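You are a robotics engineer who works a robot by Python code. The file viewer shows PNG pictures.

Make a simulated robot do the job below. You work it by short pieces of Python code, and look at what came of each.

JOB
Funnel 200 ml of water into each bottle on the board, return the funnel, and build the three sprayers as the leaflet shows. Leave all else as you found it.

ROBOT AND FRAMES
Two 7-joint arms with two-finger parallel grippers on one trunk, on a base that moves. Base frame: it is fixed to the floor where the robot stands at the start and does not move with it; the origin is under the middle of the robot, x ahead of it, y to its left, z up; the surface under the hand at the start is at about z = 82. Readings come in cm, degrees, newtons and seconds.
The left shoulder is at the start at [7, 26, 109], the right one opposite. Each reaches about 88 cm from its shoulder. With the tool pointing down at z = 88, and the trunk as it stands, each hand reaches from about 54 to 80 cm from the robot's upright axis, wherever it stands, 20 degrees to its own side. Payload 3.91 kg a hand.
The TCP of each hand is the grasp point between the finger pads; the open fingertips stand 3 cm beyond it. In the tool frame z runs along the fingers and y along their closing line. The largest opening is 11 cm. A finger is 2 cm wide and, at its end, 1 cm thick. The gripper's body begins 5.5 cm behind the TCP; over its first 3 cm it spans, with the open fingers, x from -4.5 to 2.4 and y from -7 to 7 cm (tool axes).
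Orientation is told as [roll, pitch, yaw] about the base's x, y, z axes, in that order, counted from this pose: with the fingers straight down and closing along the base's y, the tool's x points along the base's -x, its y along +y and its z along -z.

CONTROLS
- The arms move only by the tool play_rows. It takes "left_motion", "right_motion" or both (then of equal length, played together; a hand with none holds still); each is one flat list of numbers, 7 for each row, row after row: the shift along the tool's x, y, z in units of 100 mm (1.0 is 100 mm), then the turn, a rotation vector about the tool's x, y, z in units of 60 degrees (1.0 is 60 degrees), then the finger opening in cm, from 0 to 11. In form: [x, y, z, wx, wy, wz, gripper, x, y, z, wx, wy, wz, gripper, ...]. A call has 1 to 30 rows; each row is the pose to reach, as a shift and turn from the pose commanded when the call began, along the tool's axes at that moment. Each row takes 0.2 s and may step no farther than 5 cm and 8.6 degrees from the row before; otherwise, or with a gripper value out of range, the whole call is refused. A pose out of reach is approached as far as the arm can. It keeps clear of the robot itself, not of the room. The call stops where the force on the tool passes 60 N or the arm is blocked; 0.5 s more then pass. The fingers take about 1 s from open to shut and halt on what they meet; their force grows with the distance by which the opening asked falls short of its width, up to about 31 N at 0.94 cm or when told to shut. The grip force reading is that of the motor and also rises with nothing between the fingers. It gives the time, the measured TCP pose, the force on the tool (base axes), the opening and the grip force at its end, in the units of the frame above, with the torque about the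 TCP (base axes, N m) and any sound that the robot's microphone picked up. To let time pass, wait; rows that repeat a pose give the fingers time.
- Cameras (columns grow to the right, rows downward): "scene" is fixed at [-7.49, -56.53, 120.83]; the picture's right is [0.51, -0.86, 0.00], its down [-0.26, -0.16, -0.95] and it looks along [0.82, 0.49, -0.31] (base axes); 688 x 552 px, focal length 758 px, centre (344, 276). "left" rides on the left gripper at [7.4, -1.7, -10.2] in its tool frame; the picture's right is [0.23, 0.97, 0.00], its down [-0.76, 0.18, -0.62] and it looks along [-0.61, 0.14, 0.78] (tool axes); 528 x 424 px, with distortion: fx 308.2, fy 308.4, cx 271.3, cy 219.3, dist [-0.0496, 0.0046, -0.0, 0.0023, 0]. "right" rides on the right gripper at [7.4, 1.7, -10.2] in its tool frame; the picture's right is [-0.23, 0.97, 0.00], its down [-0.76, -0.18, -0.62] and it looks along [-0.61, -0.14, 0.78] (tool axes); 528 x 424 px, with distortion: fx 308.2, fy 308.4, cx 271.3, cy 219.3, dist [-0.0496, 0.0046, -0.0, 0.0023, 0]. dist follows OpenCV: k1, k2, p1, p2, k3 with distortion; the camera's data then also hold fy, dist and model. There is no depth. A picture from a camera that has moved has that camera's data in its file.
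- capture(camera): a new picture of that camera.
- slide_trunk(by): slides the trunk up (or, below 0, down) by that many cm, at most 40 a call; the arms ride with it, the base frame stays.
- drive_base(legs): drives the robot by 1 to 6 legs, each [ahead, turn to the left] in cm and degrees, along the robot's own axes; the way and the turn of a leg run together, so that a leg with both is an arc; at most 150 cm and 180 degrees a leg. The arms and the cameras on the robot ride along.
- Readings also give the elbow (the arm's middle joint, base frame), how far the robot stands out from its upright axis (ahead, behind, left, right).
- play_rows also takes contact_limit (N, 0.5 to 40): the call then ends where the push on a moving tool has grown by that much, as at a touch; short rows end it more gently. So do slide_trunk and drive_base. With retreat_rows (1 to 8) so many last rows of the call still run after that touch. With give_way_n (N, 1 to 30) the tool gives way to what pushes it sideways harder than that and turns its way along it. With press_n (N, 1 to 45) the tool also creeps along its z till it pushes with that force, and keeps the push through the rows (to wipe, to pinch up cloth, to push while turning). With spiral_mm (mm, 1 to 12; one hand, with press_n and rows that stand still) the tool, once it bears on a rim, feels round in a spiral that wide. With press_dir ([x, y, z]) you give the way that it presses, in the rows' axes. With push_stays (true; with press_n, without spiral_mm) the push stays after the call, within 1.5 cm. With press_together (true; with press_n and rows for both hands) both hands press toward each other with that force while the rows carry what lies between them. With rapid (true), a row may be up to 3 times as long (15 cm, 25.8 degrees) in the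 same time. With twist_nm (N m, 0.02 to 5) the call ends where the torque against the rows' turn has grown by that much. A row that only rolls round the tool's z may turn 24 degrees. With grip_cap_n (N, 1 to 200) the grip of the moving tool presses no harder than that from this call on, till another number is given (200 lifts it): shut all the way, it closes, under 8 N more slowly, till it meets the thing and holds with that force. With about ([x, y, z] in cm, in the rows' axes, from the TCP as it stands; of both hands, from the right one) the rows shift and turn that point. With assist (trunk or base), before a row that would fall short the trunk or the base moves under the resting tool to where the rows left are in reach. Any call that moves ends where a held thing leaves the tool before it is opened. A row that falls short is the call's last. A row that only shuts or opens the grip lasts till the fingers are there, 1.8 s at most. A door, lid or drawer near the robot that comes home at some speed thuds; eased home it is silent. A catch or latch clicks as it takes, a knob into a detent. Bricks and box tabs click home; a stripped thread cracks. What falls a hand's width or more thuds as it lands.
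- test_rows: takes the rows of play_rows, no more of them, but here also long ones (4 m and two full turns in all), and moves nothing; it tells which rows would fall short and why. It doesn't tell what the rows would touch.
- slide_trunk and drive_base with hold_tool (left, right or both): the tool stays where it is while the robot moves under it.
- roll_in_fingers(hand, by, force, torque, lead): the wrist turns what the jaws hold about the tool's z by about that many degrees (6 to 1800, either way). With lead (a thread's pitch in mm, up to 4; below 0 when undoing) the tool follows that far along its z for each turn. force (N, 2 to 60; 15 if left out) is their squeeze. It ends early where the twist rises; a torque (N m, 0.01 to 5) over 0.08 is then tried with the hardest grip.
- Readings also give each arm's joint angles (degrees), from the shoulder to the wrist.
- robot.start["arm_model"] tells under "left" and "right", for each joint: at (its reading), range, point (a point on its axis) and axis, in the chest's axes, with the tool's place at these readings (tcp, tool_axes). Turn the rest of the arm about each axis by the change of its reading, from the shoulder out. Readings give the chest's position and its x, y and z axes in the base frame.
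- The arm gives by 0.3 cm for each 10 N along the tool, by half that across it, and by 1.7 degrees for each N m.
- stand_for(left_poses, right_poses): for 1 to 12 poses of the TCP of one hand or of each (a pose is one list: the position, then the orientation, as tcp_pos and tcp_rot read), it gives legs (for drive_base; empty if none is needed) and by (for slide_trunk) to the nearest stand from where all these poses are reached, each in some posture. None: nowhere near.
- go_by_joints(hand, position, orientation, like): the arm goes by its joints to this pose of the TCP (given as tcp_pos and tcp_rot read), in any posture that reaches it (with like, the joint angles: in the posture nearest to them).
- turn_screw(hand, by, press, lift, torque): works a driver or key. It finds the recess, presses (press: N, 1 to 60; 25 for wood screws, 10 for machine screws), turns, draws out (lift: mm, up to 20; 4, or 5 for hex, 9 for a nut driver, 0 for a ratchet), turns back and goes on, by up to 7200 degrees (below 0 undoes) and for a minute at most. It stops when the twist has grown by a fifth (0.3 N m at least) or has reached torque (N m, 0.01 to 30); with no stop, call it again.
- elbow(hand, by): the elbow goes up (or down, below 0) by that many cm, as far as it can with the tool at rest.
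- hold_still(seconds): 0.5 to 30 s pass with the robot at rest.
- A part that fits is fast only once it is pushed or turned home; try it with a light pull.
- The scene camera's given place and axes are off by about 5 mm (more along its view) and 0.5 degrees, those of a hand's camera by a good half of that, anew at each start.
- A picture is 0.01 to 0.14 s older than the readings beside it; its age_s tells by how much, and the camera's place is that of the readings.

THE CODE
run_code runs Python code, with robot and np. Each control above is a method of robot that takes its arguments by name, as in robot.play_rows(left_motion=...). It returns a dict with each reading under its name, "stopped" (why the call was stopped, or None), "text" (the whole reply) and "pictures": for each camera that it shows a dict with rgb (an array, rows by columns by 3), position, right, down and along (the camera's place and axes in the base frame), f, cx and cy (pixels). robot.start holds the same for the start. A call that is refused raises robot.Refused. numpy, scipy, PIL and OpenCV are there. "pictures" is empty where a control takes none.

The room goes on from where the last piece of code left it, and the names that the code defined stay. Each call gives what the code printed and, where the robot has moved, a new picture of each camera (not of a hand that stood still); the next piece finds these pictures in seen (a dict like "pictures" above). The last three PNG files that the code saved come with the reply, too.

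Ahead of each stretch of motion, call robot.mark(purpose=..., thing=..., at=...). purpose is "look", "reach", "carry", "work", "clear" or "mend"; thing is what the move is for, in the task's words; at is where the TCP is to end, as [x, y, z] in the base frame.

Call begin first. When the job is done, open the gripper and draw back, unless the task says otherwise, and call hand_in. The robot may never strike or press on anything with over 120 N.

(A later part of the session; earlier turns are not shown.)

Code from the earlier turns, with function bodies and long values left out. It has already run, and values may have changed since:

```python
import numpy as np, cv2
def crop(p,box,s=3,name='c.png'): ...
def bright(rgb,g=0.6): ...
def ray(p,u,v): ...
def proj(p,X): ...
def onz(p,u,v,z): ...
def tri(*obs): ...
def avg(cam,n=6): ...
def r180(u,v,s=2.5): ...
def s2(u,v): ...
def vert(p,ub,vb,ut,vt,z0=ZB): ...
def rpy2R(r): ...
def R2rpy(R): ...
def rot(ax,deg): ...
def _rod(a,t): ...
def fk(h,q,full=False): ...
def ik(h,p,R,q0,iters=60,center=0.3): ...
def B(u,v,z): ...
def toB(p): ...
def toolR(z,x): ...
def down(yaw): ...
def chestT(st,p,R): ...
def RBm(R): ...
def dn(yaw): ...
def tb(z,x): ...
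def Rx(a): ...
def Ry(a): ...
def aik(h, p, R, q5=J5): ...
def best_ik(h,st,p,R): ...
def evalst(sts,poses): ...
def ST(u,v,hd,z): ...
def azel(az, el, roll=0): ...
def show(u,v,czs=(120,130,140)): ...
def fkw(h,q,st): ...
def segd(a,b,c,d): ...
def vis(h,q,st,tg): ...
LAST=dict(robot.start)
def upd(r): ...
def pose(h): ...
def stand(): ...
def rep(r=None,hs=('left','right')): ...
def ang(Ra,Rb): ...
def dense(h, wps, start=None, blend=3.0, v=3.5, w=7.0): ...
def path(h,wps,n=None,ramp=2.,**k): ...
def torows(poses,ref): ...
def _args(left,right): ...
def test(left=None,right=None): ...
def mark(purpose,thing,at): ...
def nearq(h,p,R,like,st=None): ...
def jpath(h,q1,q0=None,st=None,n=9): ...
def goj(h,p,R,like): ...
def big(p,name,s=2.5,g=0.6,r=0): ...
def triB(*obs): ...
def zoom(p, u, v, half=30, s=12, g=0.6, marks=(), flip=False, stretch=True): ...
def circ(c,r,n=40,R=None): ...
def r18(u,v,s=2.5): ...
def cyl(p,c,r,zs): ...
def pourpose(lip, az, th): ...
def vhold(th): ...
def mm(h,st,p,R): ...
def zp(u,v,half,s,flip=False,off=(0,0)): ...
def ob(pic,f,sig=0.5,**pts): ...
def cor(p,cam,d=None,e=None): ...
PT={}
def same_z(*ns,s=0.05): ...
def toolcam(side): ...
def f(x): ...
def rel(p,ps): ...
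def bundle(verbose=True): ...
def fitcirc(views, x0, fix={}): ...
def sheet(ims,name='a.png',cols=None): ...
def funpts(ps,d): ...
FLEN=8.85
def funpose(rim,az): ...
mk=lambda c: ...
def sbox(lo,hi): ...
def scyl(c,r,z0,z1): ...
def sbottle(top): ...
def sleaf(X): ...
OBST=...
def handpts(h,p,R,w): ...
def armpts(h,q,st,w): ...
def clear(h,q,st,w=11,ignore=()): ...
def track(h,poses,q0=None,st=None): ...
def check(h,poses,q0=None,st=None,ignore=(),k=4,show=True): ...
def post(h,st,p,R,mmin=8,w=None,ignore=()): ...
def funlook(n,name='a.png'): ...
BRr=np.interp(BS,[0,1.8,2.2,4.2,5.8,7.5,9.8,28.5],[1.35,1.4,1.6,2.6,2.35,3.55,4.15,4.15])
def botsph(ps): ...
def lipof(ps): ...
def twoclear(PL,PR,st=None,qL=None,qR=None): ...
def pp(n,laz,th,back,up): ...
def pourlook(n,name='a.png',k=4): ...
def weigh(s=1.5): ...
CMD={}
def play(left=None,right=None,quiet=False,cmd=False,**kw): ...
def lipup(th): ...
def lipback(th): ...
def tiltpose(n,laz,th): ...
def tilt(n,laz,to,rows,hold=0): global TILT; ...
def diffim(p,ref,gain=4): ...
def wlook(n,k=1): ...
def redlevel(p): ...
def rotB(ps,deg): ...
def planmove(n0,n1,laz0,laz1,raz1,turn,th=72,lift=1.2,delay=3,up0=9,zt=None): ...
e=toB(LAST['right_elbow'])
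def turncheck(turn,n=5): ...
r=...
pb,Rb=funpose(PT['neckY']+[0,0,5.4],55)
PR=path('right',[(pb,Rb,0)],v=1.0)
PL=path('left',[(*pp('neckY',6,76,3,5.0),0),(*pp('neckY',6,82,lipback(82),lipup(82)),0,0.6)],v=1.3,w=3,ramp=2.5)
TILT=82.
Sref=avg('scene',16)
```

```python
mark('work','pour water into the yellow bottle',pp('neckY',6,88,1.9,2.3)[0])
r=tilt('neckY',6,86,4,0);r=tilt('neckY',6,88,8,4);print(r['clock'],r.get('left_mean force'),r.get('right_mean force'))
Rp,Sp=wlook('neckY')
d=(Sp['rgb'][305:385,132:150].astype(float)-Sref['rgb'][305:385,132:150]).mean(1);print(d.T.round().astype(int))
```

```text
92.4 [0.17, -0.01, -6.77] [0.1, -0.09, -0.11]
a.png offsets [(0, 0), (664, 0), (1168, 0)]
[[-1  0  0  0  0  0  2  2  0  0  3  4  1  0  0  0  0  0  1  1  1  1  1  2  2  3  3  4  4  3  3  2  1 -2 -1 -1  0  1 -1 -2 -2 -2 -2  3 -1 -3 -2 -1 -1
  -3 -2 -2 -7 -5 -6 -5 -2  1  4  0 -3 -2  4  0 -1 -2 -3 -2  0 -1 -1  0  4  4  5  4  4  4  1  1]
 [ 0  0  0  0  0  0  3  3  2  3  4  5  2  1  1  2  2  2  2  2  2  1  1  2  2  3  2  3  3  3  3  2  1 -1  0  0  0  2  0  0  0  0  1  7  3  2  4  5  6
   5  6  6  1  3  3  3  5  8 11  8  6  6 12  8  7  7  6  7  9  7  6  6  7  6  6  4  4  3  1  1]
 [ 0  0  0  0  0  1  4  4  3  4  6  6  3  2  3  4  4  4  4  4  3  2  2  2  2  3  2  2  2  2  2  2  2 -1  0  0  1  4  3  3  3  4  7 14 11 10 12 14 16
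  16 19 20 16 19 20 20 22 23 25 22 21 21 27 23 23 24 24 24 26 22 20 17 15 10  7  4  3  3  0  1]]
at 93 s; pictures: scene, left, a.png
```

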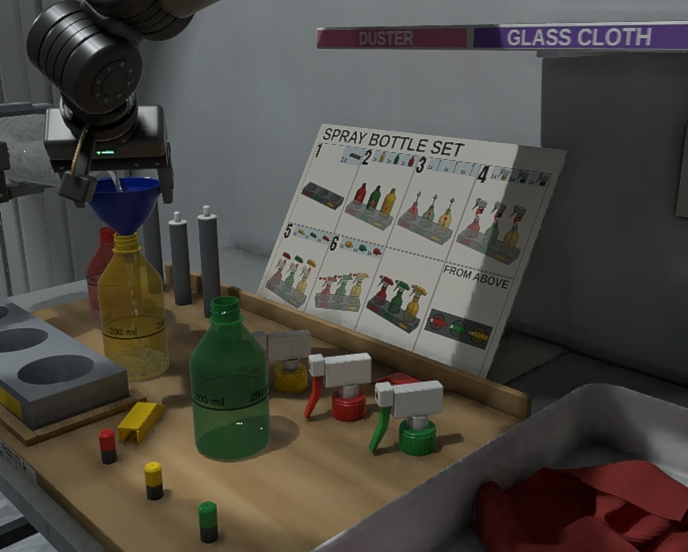

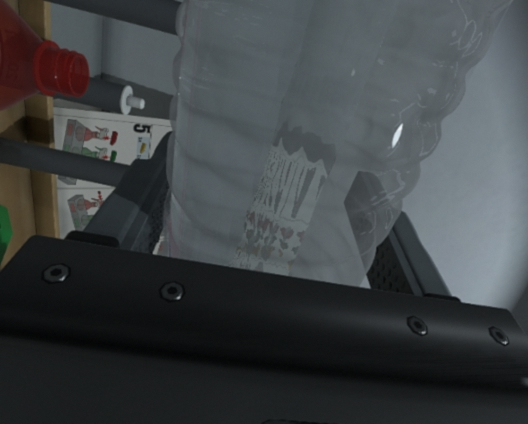

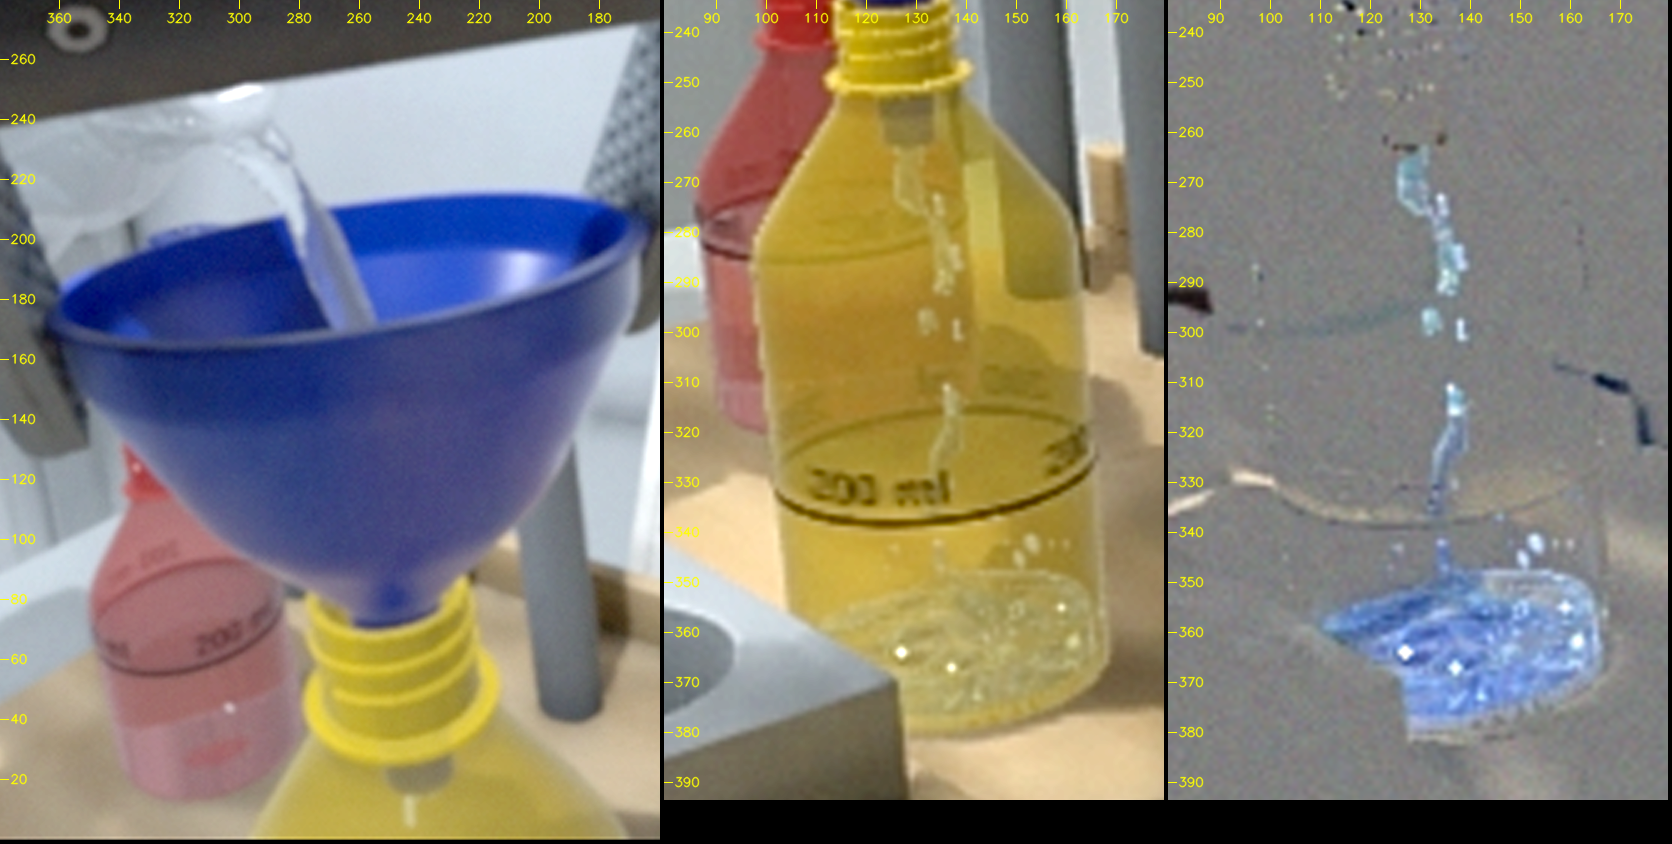

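```python
def level(p,cols,yline,y0,y1,ch,thr,scale):
    d=(p['rgb'][y0:y1].astype(float)-Sref['rgb'][y0:y1])
    d=d@np.array(ch,float);out=[]
    for x in cols:
        c=d[:,x-1:x+2].mean(1);m=c>thr
        k=[i for i in range(1,len(c)-5) if m[i] and m[i:i+6].sum()>=4]
        if not k: continue
        i=k[0];y=y0+i-(c[i]-thr)/max(c[i]-c[i-1],1e-3);out.append(y-yline(x))
    return 200-scale*np.median(out) if len(out)>=3 else 0.
yl=np.poly1d(np.polyfit([110,120,130,140,150,158],[322.3,318.4,316.3,315.5,316.0,318.0],4))
levY=lambda p:level(p,[116,119,122,125,144,147,150,153],yl,300,375,(-0.3,0,1),6,5.0)
def fill(n,laz,lev,first,stop=199.,lag=1.1):
    r=tilt(n,laz,first,4,0);log=[];last=r['clock']
    for it in range(45):
        v=lev(r['pictures']['scene'] if 'scene' in r['pictures'] else avg('scene',1));t=r['clock'];log.append((t,round(v,1),round(TILT,1)))
        w=np.array([l for l in log if l[0]>t-3.2]);q=8.;vs=v
        if len(w)>=3: k=np.polyfit(w[:,0]-t,w[:,1],1);q=k[0];vs=(k[1]+v)/2
        if vs+max(q,2)*(lag+0.4)>=stop: break
        if len(w)>=3 and t-last>2.5 and q<np.interp(vs,[120,170,185],[9,4.5,2.5]): r=tilt(n,laz,TILT+0.35,2,0);last=r['clock']
        else: r=weigh(0.5)
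    r=tilt(n,laz,TILT-5.5,3,3);print(log,'q %.1f'%q)
    r=weigh(1.5);print(r['clock'],r.get('left_mean force'),r.get('right_mean force'))
fill('neckY',6,levY,88.9)
Rp,Sp=wlook('neckY',10);print(levY(Sp))
```

```text
[(96.6, np.float64(149.2), 88.9), (97.5, np.float64(106.1), 88.9), (98.4, np.float64(117.1), 88.9), (99.3, np.float64(129.8), 88.9), (100.2, np.float64(138.1), 89.2), (101.1, np.float64(151.8), 89.2), (102.0, np.float64(163.8), 89.2), (102.9, np.float64(169.3), 89.2), (103.7, np.float64(174.9), 89.2), (104.6, np.float64(189.2), 89.2)] q 9.5
107.8 [0.0, -0.1, -5.21] [-0.12, -0.04, 0.14]
a.png offsets [(0, 0), (664, 0), (1168, 0)]
196.33623116380818
at 108 s; pictures: scene, left, a.png
```

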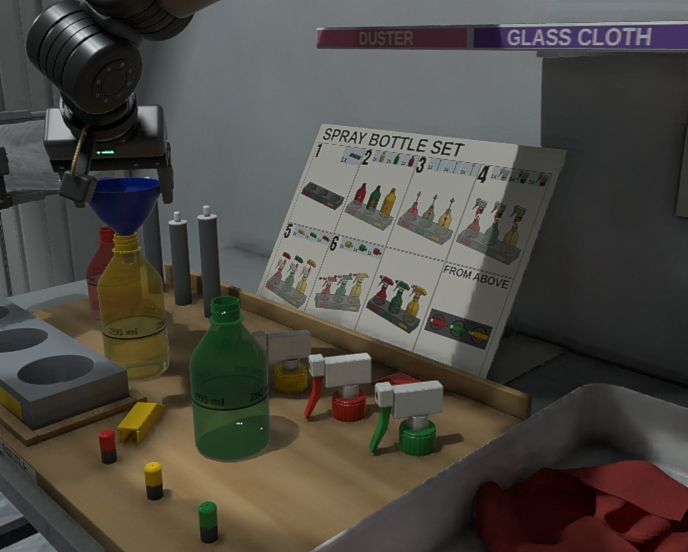

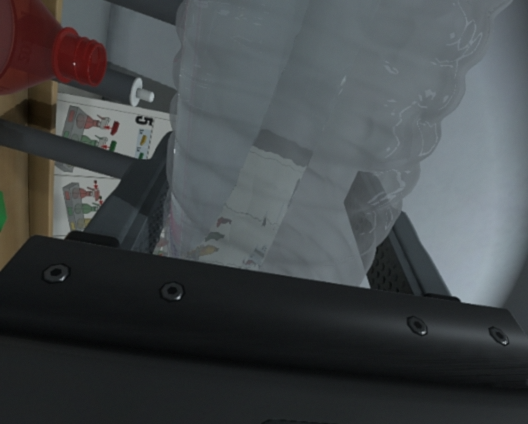

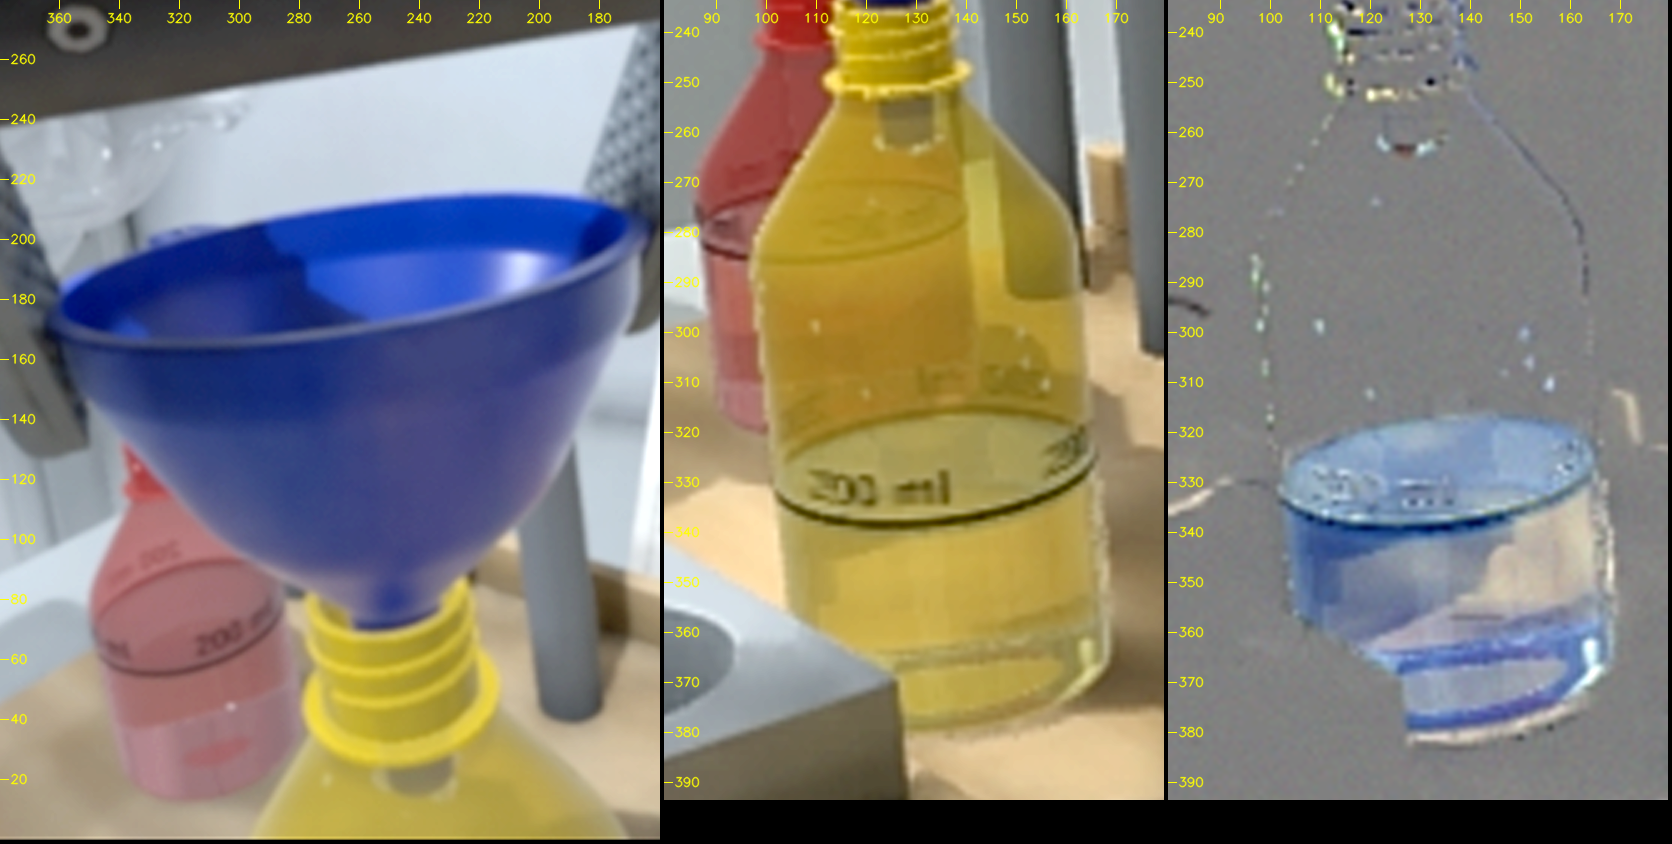

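```python
for turn,az,laz in ((-18,72,6),(-22,66,4),(-16,78,8)):
    print('turn',turn,az);PL,PR=planmove('neckY','neckG',6,laz,az,turn,th=76,lift=4.2,delay=3,up0=9,zt=PT['neckG'][2]+FLEN+2.2)
```

```text
turn -18 72
 check left 17 rows margin 15 jump 6 end q [ -8.  16. -56. 127.  69. -11. -93.] elbow [ -8.  33. 105.] | finger/botR 8.3@0, body/botY 11.7@0, body/rack 12.8@0, finger/rack 14.0@0
 check right 16 rows margin 20 jump 10 end q [  78.   36. -108.  124.  -24.  -27.   85.] elbow [ 52. -30. 135.] | w5/shelf 2.9@15, finger/botY 3.9@0, elbow/shelf 4.2@0, fore/shelf 4.2@15
 pair: water/funnel 1.7@0, water/finger 2.5@0, water/body 3.9@1, water/w7 7.1@0, water/botY 7.7@0, body/finger 8.4@0
  tip clearance (np.float64(0.6030126271196252), 'botY', 6)
  turning ('w5', 'shelf') 4.4 ('finger', 'botY') 9.2
  turning ('body', 'shelf') 4.4 ('finger', 'botY') 5.9
 check right 8 rows margin 20 jump 2 end q [  71.   35. -110.  118.  -18.  -27.   75.] elbow [ 39. -44. 131.] | finger/botG 4.0@7, body/shelf 4.5@0, w5/shelf 6.1@4, fore/shelf 7.5@5
 check left 13 rows margin 15 jump 6 end q [  -7.    9.  -59.  114.   69.   -3. -105.] elbow [  3.  29. 105.] | finger/botY 1.3@7, body/botY 7.8@8, body/rack 10.6@8, body/botG 11.1@9
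 pair: water/botY 1.1@8, water/funnel 1.3@10, water/finger 3.1@12, water/body 4.1@8, water/w7 7.1@10, water/botG 7.4@10
turn -22 66
 check left 16 rows margin 15 jump 7 end q [-10.  19. -54. 129.  69. -11. -92.] elbow [-10.  35. 106.] | finger/botR 8.3@0, body/botY 11.7@0, body/rack 12.8@0, finger/rack 14.0@0
 check right 15 rows margin 21 jump 10 end q [  79.   30. -110.  123.  -24.  -31.   90.] elbow [ 53. -26. 135.] | w5/shelf 3.8@14, finger/botY 3.9@0, elbow/shelf 4.2@0, fore/shelf 4.9@14
 pair: water/funnel 1.7@0, water/finger 2.6@0, water/body 3.9@1, water/w7 7.1@0, water/botY 7.8@0, body/finger 8.5@0
  tip clearance (np.float64(0.8389933913170751), 'botY', 6)
  turning ('w5', 'shelf') 5.2 ('finger', 'botY') 10.2
  turning ('body', 'shelf') 4.9 ('finger', 'botY') 5.6
 check right 8 rows margin 22 jump 2 end q [  72.   30. -111.  116.  -17.  -31.   80.] elbow [ 38. -44. 131.] | finger/botG 4.0@7, body/shelf 5.0@0, w5/shelf 7.5@4, finger/shelf 8.5@0
 check left 13 rows margin 15 jump 6 end q [  -8.   11.  -57.  116.   69.   -3. -104.] elbow [  5.  31. 105.] | finger/botY 1.2@7, body/botY 7.2@8, body/rack 10.6@8, body/botG 11.1@9
 pair: water/botY 0.8@8, water/funnel 1.3@10, water/finger 3.0@12, water/body 4.0@8, water/w7 7.1@10, water/botG 7.4@10
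turn -16 78
 check left 17 rows margin 15 jump 6 end q [ -8.  14. -57. 126.  69. -10. -95.] elbow [ -8.  32. 105.] | finger/botR 8.3@0, body/botY 11.7@0, body/rack 12.8@0, finger/rack 14.0@0
 check right 16 rows margin 20 jump 11 end q [  79.   38. -110.  123.  -24.  -21.   80.] elbow [ 52. -31. 136.] | w5/shelf 2.2@15, fore/shelf 3.5@15, finger/botY 3.9@0, elbow/shelf 4.2@0
 pair: water/funnel 1.7@0, water/finger 2.5@0, water/body 3.9@1, water/w7 7.1@0, water/botY 7.7@0, body/finger 8.5@0
  tip clearance (np.float64(0.9717175207453437), 'botY', 6)
  turning ('w5', 'shelf') 3.6 ('finger', 'botY') 8.9
  turning ('body', 'shelf') 3.9 ('finger', 'botY') 6.0
 check right 8 rows margin 21 jump 2 end q [  71.   38. -110.  117.  -18.  -21.   71.] elbow [ 40. -44. 131.] | finger/botG 4.0@7, body/shelf 4.0@0, w5/shelf 4.8@4, fore/shelf 6.2@5
 check left 13 rows margin 15 jump 6 end q [  -7.    6.  -60.  113.   69.   -2. -106.] elbow [  2.  28. 105.] | finger/botY 1.6@7, body/botY 8.4@8, body/rack 10.6@8, body/botG 11.1@9
 pair: water/funnel 1.3@10, water/botY 1.6@8, water/finger 3.3@12, water/body 4.2@9, water/w7 7.2@10, water/botG 7.4@10
at 108 s; pictures: none, as the robot has not moved
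```

```python
def planmove(n0,n1,laz0,laz1,raz1,turn,th=72,lift=1.2,delay=3,up0=9,zt=None,th2=80):
    pr=toB(pose('right')[0]);Rr=pose('right')[1];zt=zt or max(PT[n0][2],PT[n1][2])+FLEN+1.0
    over=funpose([*PT[n1][:2],zt],raz1);e=rotB(over,-turn)
    up=zt-5.5-PT[n1][2]
    le=rotB(pp(n1,laz1,th,8,up+4.0),-turn)
    l1=pp(n0,laz0,th,9,up0)
    wr=[(pr+[0,0,lift+0.8],Rr,0,0.6),(*e,0)]
    PR=[(*pose('right'),0)]*delay+path('right',wr,v=2.6,w=5,ramp=2.5,blend=1.2)
    PL=path('left',[(*l1,0),(*le,0)],v=2.4,w=5,ramp=2.5);n=max(len(PL),len(PR)+1)
    PL=path('left',[(*l1,0),(*le,0)],v=2.4,w=5,ramp=2.5,n=n)
    qL=check('left',PL);qR=check('right',PR);twoclear(PL,PR)
    print('  tip clearance',min((round(OBST[k](np.array([funpts(p,FLEN)]))[0],1),k,i) for i,p in enumerate(PR) for k in ('botR','botY','botG') if i>delay+3))
    st=stand();st2=(st[0],st[1],st[2]+turn,st[3])
    for t in (0.25,0.5,0.75,1):
        s_=(st[0],st[1],st[2]+turn*t,st[3]);c=clear('right',qR,s_,8.3);k=min(c,key=c.get);c2=clear('left',qL,s_,7.9);k2=min(c2,key=c2.get);bp=rotB(le,turn*t)
        print('  turning',k,round(c[k],1),k2,round(c2[k2],1),'water/botY %.1f'%(OBST['botY'](botsph((B(*bp[0]),bp[1])))-BRr).min())
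    a=rotB(e,turn);b=rotB(le,turn)
    PR2=path('right',[(*funpose(PT[n1]+[0,0,5.5],raz1),0)],start=(B(*a[0]),a[1]),v=1);PL2=path('left',[(*pp(n1,laz1,th2,1.9,2.7),0),(*pp(n1,laz1,94,1.9,2.1),0)],start=(B(*b[0]),b[1]),v=1)
    check('right',PR2,qR,st2);check('left',PL2,qL,st2);twoclear(PL2,PR2,st2,qL,qR)
    return PL,PR
for turn,az,laz in ((-24,58,12),(-22,62,14)):
    print('turn',turn,az);PL,PR=planmove('neckY','neckG',6,laz,az,turn,th=78,lift=4.8,delay=3,up0=9,zt=PT['neckG'][2]+FLEN+1.5,th2=84)
test(PL,PR)
```

```text
turn -24 58
 check left 15 rows margin 14 jump 9 end q [-19.  10. -49. 129.  69.  -1. -99.] elbow [-13.  27. 106.] | finger/botR 8.4@0, body/botY 11.8@0, body/rack 12.9@0, finger/rack 14.1@0
 check right 14 rows margin 21 jump 11 end q [  78.   26. -110.  123.  -24.  -39.   96.] elbow [ 53. -24. 134.] | finger/botY 3.9@0, elbow/shelf 4.2@0, fore/shelf 4.9@13, w5/shelf 5.0@13
 pair: water/funnel 1.8@0, water/finger 2.6@0, water/body 3.9@0, water/w7 7.1@0, water/botY 7.8@0, body/finger 8.5@0
  tip clearance (np.float64(1.4), 'botY', 8)
  turning ('elbow', 'shelf') 5.2 ('body', 'botY') 15.9 water/botY 12.5
  turning ('w5', 'shelf') 6.1 ('finger', 'botY') 11.9 water/botY 10.2
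  turning ('body', 'shelf') 5.4 ('finger', 'botY') 8.0 water/botY 8.6
  turning ('body', 'shelf') 5.9 ('finger', 'botY') 5.9 water/botY 7.3
 check right 7 rows margin 22 jump 2 end q [  71.   26. -111.  117.  -17.  -39.   85.] elbow [ 37. -43. 130.] | finger/botG 4.0@6, body/shelf 6.0@0, w5/shelf 9.0@3, body/botG 9.4@6
 check left 11 rows margin 15 jump 7 end q [ -16.    2.  -51.  117.   69.    5. -112.] elbow [  1.  25. 105.] | finger/botY 2.7@6, body/botY 9.9@7, body/rack 11.3@7, body/botG 11.6@7
 pair: water/funnel 1.5@9, water/finger 2.3@10, water/botY 3.2@7, water/body 3.6@7, water/w7 6.7@8, water/botG 7.5@9
turn -22 62
 check left 16 rows margin 14 jump 9 end q [ -18.    8.  -50.  128.   69.    1. -100.] elbow [-13.  26. 106.] | finger/botR 8.4@0, body/botY 11.8@0, body/rack 12.9@0, finger/rack 14.1@0
 check right 15 rows margin 21 jump 11 end q [  77.   29. -109.  123.  -24.  -36.   92.] elbow [ 52. -26. 134.] | finger/botY 3.9@0, w5/shelf 4.0@14, elbow/shelf 4.2@0, fore/shelf 4.6@14
 pair: water/funnel 1.7@0, water/finger 2.6@0, water/body 3.9@1, water/w7 7.1@0, water/botY 7.8@0, body/finger 8.5@0
  tip clearance (np.float64(1.4), 'botY', 9)
  turning ('w5', 'shelf') 4.5 ('finger', 'botY') 15.5 water/botY 12.1
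  turning ('w5', 'shelf') 5.5 ('finger', 'botY') 11.5 water/botY 10.2
  turning ('body', 'shelf') 5.0 ('finger', 'botY') 8.1 water/botY 8.8
  turning ('body', 'shelf') 5.5 ('finger', 'botY') 6.2 water/botY 7.7
 check right 7 rows margin 21 jump 2 end q [  71.   29. -111.  118.  -16.  -35.   82.] elbow [ 38. -43. 130.] | finger/botG 4.0@6, body/shelf 5.6@0, w5/shelf 8.2@3, finger/shelf 9.3@0
 check left 11 rows margin 15 jump 7 end q [ -15.    0.  -52.  116.   69.    6. -113.] elbow [ -0.  24. 105.] | finger/botY 3.2@7, body/botY 10.5@7, body/rack 11.3@7, body/botG 11.6@7
 pair: water/funnel 1.5@9, water/finger 2.4@10, water/body 3.6@7, water/botY 3.7@7, water/w7 6.8@8, water/botG 7.5@9
test(16 rows): every row is in reach
at 108 s; pictures: scene
```

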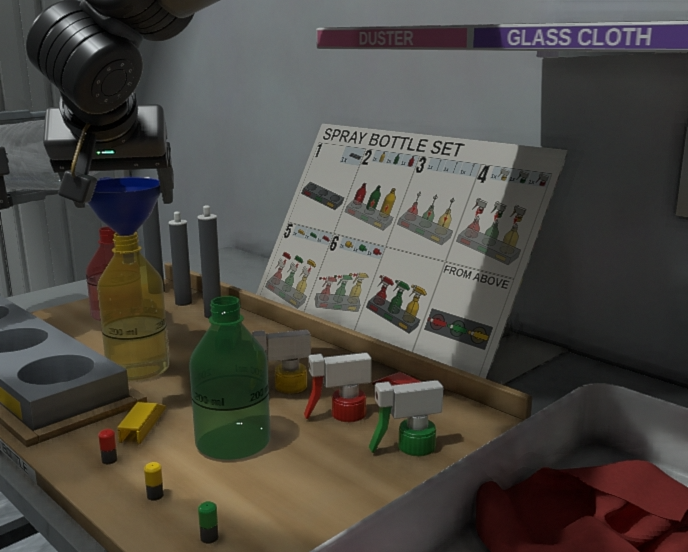

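```python
PL,PR=planmove('neckY','neckG',6,12,58,-24,th=78,lift=4.8,delay=3,up0=9,zt=PT['neckG'][2]+FLEN+1.5,th2=84)
t=test(PL,PR)
if 'every row' in t['text']:
    mark('carry','funnel and water bottle to the green bottle',funpose(PT['neckG']+[0,0,5.5],58)[0])
    play(left=PL,right=PR);print('elbow',toB(LAST['right_elbow']))
    if turncheck(-24)>3.5:
        r=robot.drive_base(legs=[[0,-24]]);rep(r);print('elbow',toB(LAST['right_elbow']))
        _=funlook('neckG')
```

```text
check left 15 rows margin 14 jump 9 end q [-19.  10. -49. 129.  69.  -1. -99.] elbow [-13.  27. 106.] | finger/botR 8.4@0, body/botY 11.8@0, body/rack 12.9@0, finger/rack 14.1@0
 check right 14 rows margin 21 jump 11 end q [  78.   26. -110.  123.  -24.  -39.   96.] elbow [ 53. -24. 134.] | finger/botY 3.9@0, elbow/shelf 4.2@0, fore/shelf 4.9@13, w5/shelf 5.0@13
 pair: water/funnel 1.8@0, water/finger 2.6@0, water/body 3.9@0, water/w7 7.1@0, water/botY 7.8@0, body/finger 8.5@0
  tip clearance (np.float64(1.4), 'botY', 8)
  turning ('elbow', 'shelf') 5.2 ('body', 'botY') 15.9 water/botY 12.5
  turning ('w5', 'shelf') 6.1 ('finger', 'botY') 11.9 water/botY 10.2
  turning ('body', 'shelf') 5.4 ('finger', 'botY') 8.0 water/botY 8.6
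  turning ('body', 'shelf') 5.9 ('finger', 'botY') 5.9 water/botY 7.3
 check right 7 rows margin 22 jump 2 end q [  71.   26. -111.  117.  -17.  -39.   85.] elbow [ 37. -43. 130.] | finger/botG 4.0@6, body/shelf 6.0@0, w5/shelf 9.0@3, body/botG 9.4@6
 check left 11 rows margin 15 jump 7 end q [ -16.    2.  -51.  117.   69.    5. -112.] elbow [  1.  25. 105.] | finger/botY 2.7@6, body/botY 9.9@7, body/rack 11.3@7, body/botG 11.6@7
 pair: water/funnel 1.5@9, water/finger 2.3@10, water/botY 3.2@7, water/body 3.6@7, water/w7 6.7@8, water/botG 7.5@9
test(15 rows): every row is in reach
t 112.1 stopped: None
  > left joints allow a turn about the tool's z of: [70.0, -270.0]
  > right joints allow a turn about the tool's z of: [80.0, -270.0]
  > stops so far: 1
  left P [ 27.63  34.12 110.28] z [ 0.75  0.66 -0.01] x [-0.65  0.74 -0.21] F [ 0.5 -1.  -6.4] T [-0.17 -0.17 -0.02] w 7.87 22.2 q [-16.  12. -54. 128.  74.  -0. -98.]
  right P [ 41.26  14.72 108.94] z [ 0.1  0.7 -0.7] x [-0.1  -0.7  -0.71] F [ 0.4 -0.9 -0.1] T [0.03 0.05 0.  ] w 8.3 14.5 q [  78.   26. -110.  123.  -24.  -39.   96.]
  stand [ -0.01   0.02 142.29] hd 20.0
elbow [ 52.08 -23.73 133.78]
 turn clearance [(np.float64(5.8), ('finger', 'botY')), (np.float64(4.1), ('elbow', 'shelf'))]
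t 114.2 stopped: None
  > stops so far: 1
  left P [ 39.11  19.62 110.3 ] z [ 0.96  0.29 -0.01] x [-0.28  0.94 -0.21] F [ 0.2 -0.6 -5.4] T [-0.22 -0.04  0.01] w 7.87 22.2 q [-16.  12. -53. 128.  74.  -1. -98.]
  right P [ 43.57  -3.82 108.88] z [ 0.39  0.59 -0.7 ] x [-0.38 -0.59 -0.71] F [-0.7 -0.4 -0.1] T [-0.   -0.03  0.  ] w 8.3 14.2 q [  78.   26. -109.  122.  -25.  -39.   96.]
  stand [  0.08  -0.05 142.46] hd -4.5
elbow [ 38.11 -43.68 133.86]
tip-neck [-0.1  -0.6   1.38]
a.png offsets [(0, 0), (844, 0)]
at 116 s; pictures: scene, right, left, a.png
```

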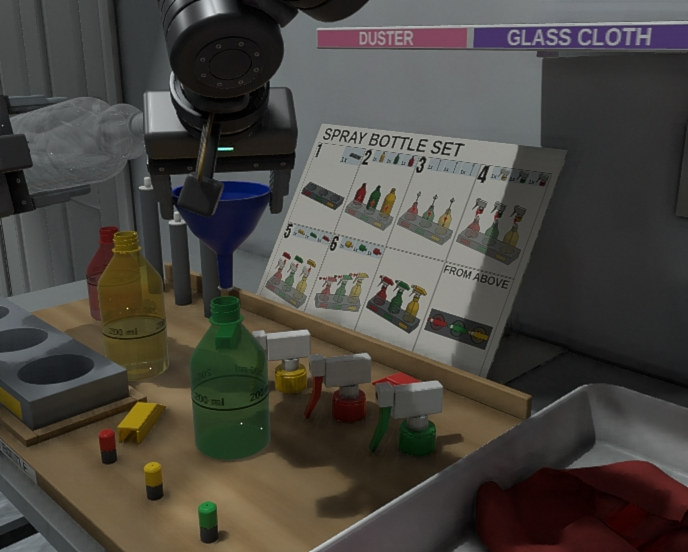

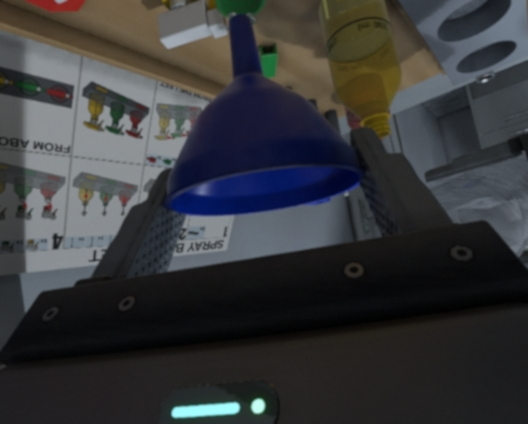

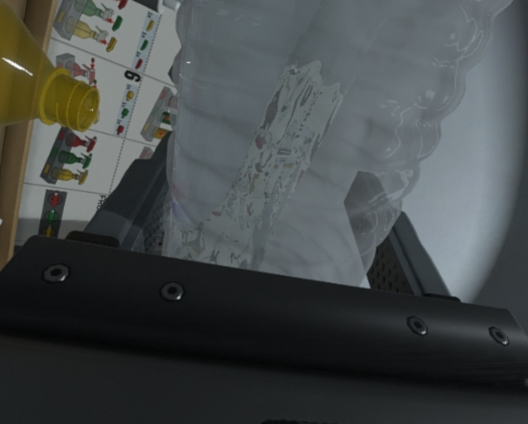

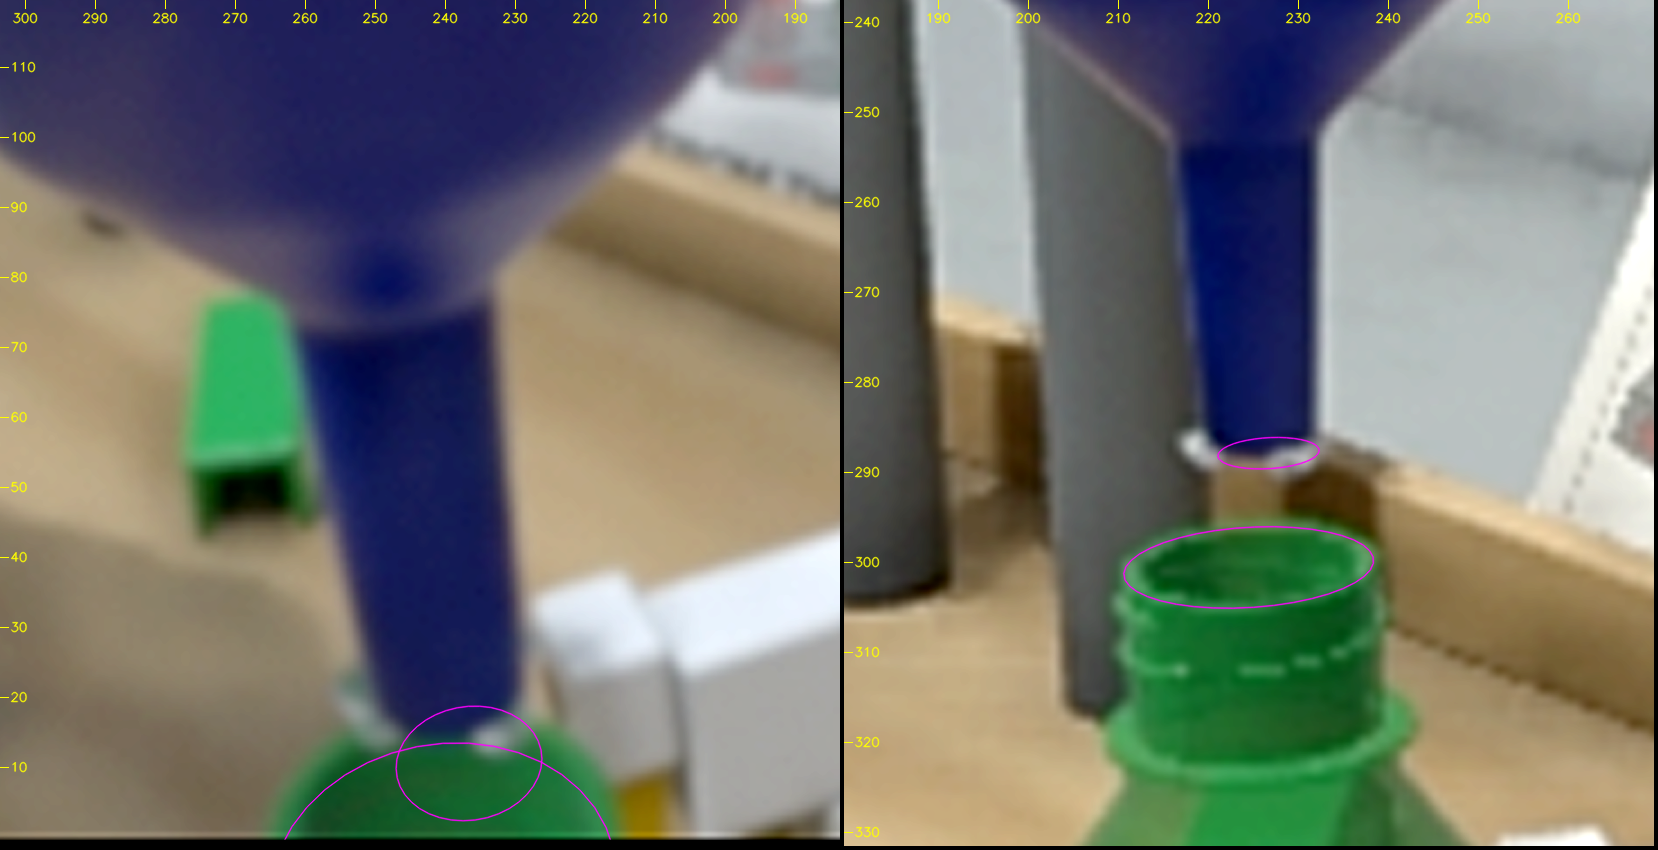

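```python
L5=avg('left',6);R11=avg('right',6);S8=avg('scene',6);P11=pose('right');PL5=pose('left')
pb,Rb=funpose(PT['neckG']+[0,-0.1,5.45],58)
PR=path('right',[(pb+[0,0,4.1],Rb,0,0.4),(pb,Rb,0)],v=1.0,blend=0.4)
PL=path('left',[(*pp('neckG',12,81,3,5.0),0),(*pp('neckG',12,85.5,lipback(85.5),lipup(85.5)),0,0.6)],v=1.2,w=3,ramp=2.5)
check('right',PR);check('left',PL);twoclear(PL,PR)
play(left=PL,right=PR);TILT=85.5;print('elbow',toB(LAST['right_elbow']),lipof(pose('left')))
Sref=avg('scene',16);Rp=avg('right',3)
sheet([zoom(Rp,270,140,(110,140),3,flip=True),zoom(Sref,230,375,(55,90),6)])
```

```text
check right 8 rows margin 22 jump 2 end q [  70.   26. -110.  116.  -18.  -38.   85.] elbow [ 37. -43. 130.] | finger/botG 3.9@7, body/shelf 6.1@0, w5/shelf 9.0@4, body/botG 9.4@7
 check left 10 rows margin 15 jump 5 end q [-16.   3. -50. 114.  69.   5. -99.] elbow [  1.  26. 105.] | finger/botY 2.7@9, body/botY 9.8@9, body/rack 11.0@9, body/botG 11.4@9
 pair: water/funnel 1.3@9, water/finger 2.2@9, water/botY 3.0@9, water/body 3.4@6, water/w7 6.9@7, water/botG 7.3@9
t 118.9 stopped: None
  > left joints allow a turn about the tool's z of: [70.0, -220.0]
  > right joints allow a turn about the tool's z of: [90.0, -270.0]
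  > stops so far: 1
  left P [ 40.36  14.48 106.07] z [ 0.96  0.29 -0.01] x [-0.29  0.95 -0.08] F [ 0.2 -0.6 -5.9] T [-0.14 -0.05  0.  ] w 7.87 22.2 q [ -17.    2.  -48.  114.   67.    6. -100.]
  right P [ 43.71  -3.14 104.15] z [ 0.38  0.6  -0.7 ] x [-0.37 -0.6  -0.71] F [0.  0.2 3. ] T [-0.01  0.01  0.01] w 8.3 14.7 q [  71.   26. -110.  117.  -18.  -38.   86.]
  stand [  0.15   0.06 142.3 ] hd -4.5
elbow [ 36.74 -42.82 129.81] (array([ 43.65,  -0.71, 106.23]), np.float64(85.04507986510836))
a.png offsets [(0, 0), (664, 0)]
at 120 s; pictures: scene, right, left, a.png
```

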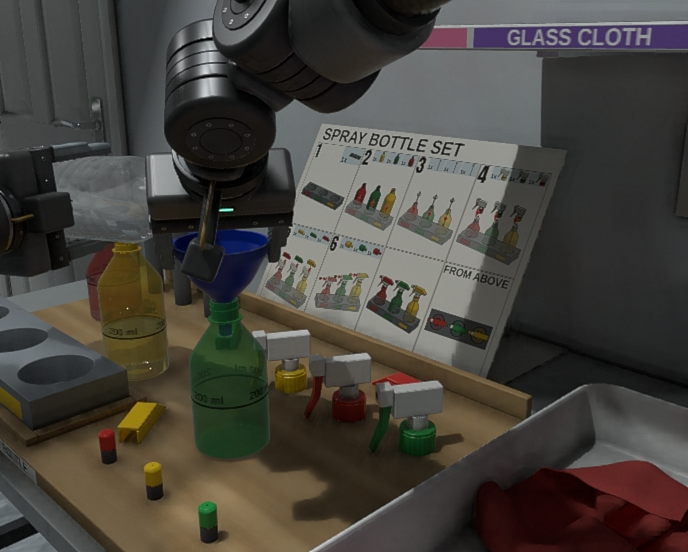

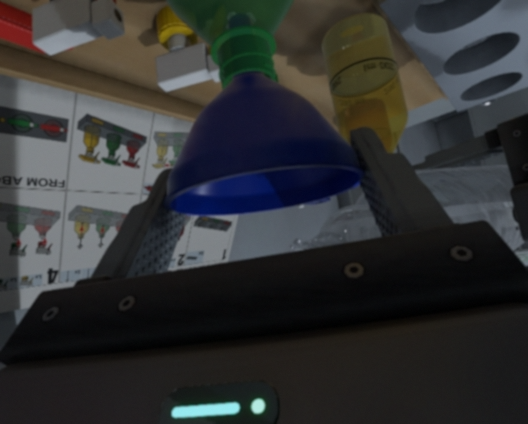

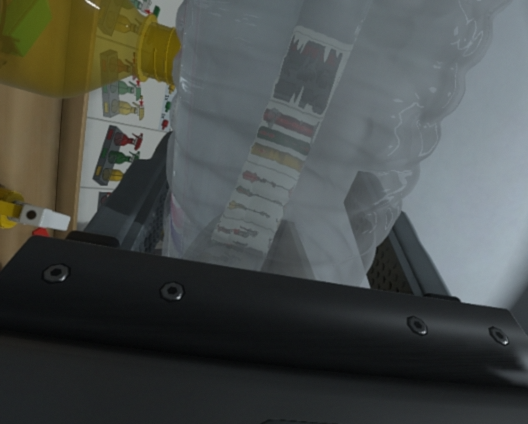

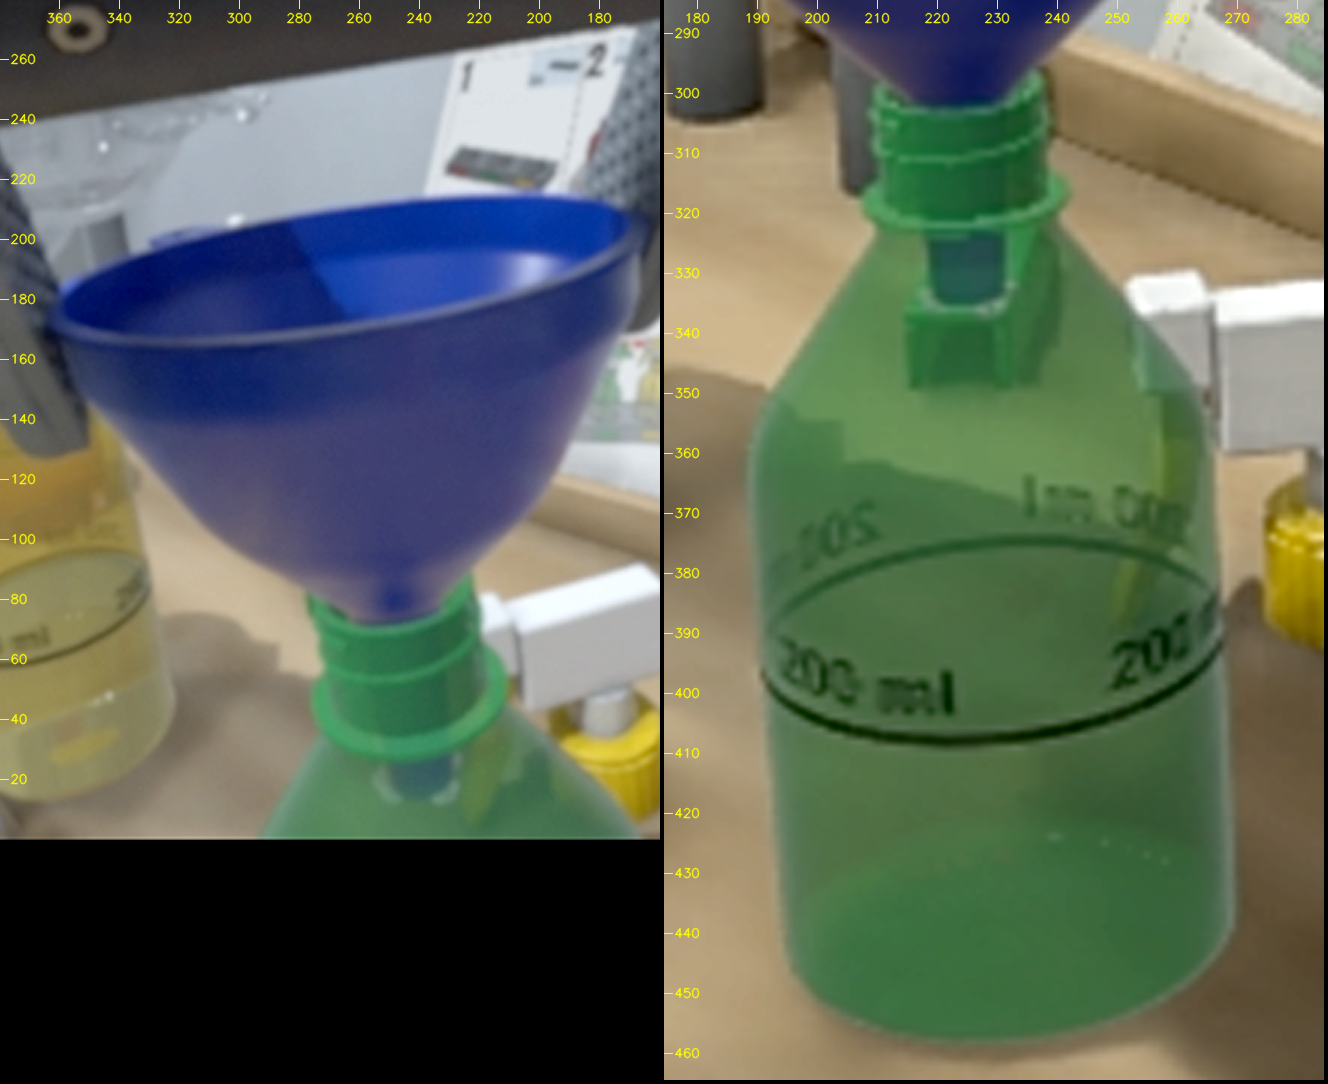

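```python
mark('work','pour water into the green bottle',pp('neckG',12,91,1.9,2.2)[0])
P=[tiltpose('neckG',12,t) for t in np.linspace(TILT,87.5,5)[1:]];TILT=87.5
PR=path('right',[(pb+[-0.05,-0.12,0.22],Rb,0)],start=CMD['right'],n=4)
play(left=P,right=PR,cmd=True)
Sref=avg('scene',6)
r=tilt('neckG',12,91.4,10,4);print(r['clock'],r.get('left_mean force'),r.get('right_mean force'))
Rp,Sp=wlook('neckG')
g=Sref['rgb'].astype(float).mean(2);xs=list(range(204,258,4));ys=[]
for x in xs:
    c=g[368:388,x-1:x+2].mean(1);c=c-cv2.blur(c[:,None],(1,7))[:,0];i=int(np.argmin(c[1:-1]))+1;ys.append(368+i+0.5*(c[i-1]-c[i+1])/(c[i-1]-2*c[i]+c[i+1]))
print(np.round(ys,1))
d=(Sp['rgb'][365:460,238:250].astype(float)-Sref['rgb'][365:460,238:250]).mean(1);print(d.T.round().astype(int))
```

```text
t 120.9 stopped: None
  > left joints allow a turn about the tool's z of: [70.0, -230.0]
  > right joints allow a turn about the tool's z of: [90.0, -270.0]
  > stops so far: 1
  left P [ 40.39  14.55 106.49] z [ 0.96  0.29 -0.01] x [-0.29  0.96 -0.04] F [ 0.5  0.7 -4.4] T [-0.11 -0.05  0.01] w 7.87 21.7 q [ -17.    2.  -48.  115.   67.    5. -103.]
  right P [ 43.69  -3.18 104.33] z [ 0.38  0.6  -0.7 ] x [-0.37 -0.6  -0.71] F [ 0.1 -0.1 -0.6] T [ 0.03 -0.    0.01] w 8.3 14.1 q [  71.   26. -110.  117.  -18.  -38.   86.]
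  stand [  0.18   0.07 142.3 ] hd -4.4
124.4 [0.14, -0.01, -5.29] [0.02, -0.16, 0.13]
a.png offsets [(0, 0), (664, 0), (1168, 0)]
[381.  379.4 378.1 377.1 376.3 375.6 375.2 375.  374.9 375.1 375.4 375.9 376.7 377.9]
[[ 0  1 -1 -2 -1 -2 -1  0  0  0  0  0  0  0  1  0  0  0  0  0  0  1  0  1  1  1  1  0  0  1  0  0  0  0  0  0  0  0  0  0  0  0  0 -1  0  2  0  0  0
   1  5  8  9 11 15 18 14 14 13 13 20 29 18 25 26 22 21 22 20 14 15 17 16 16 15 15 14 14 14 11 11 12 12 14 15 19 17 14 13 12 10  9  4  1  2]
 [ 0  1 -1 -2 -2 -2 -1  0  0  0  0  0  0  0  0  0  0  1  1  0  0  1  0  1  1  0  1  0  0  0  0  0  1  0  1  1  0  0  0  0  0  0  0 -1  0  2  0  0  0
   1  5  8 10 13 17 19 14 13 12 11 17 26 14 20 21 17 18 19 17 11 12 14 13 13 12 13 12 11 10  8  9 10  8  9 10 13 12 10 10 10  7  7  2  0  1]
 [ 0  0  0 -2 -1 -1  0  0  0  0  0  0  0  0  0 -1 -1  0  0  0  0  0  0  0  1  0  1  0  0  0  0  0  0  0  0  0  0  0  0  0  0  1  1  0  1  3  2  1  1
   2  7 10 11 13 17 21 18 17 16 16 23 33 22 29 29 25 25 25 23 17 18 20 19 18 18 18 16 16 15 13 14 15 15 17 20 22 21 18 16 15 12 10  4  1  2]]
at 125 s; pictures: scene, left, a.png
```

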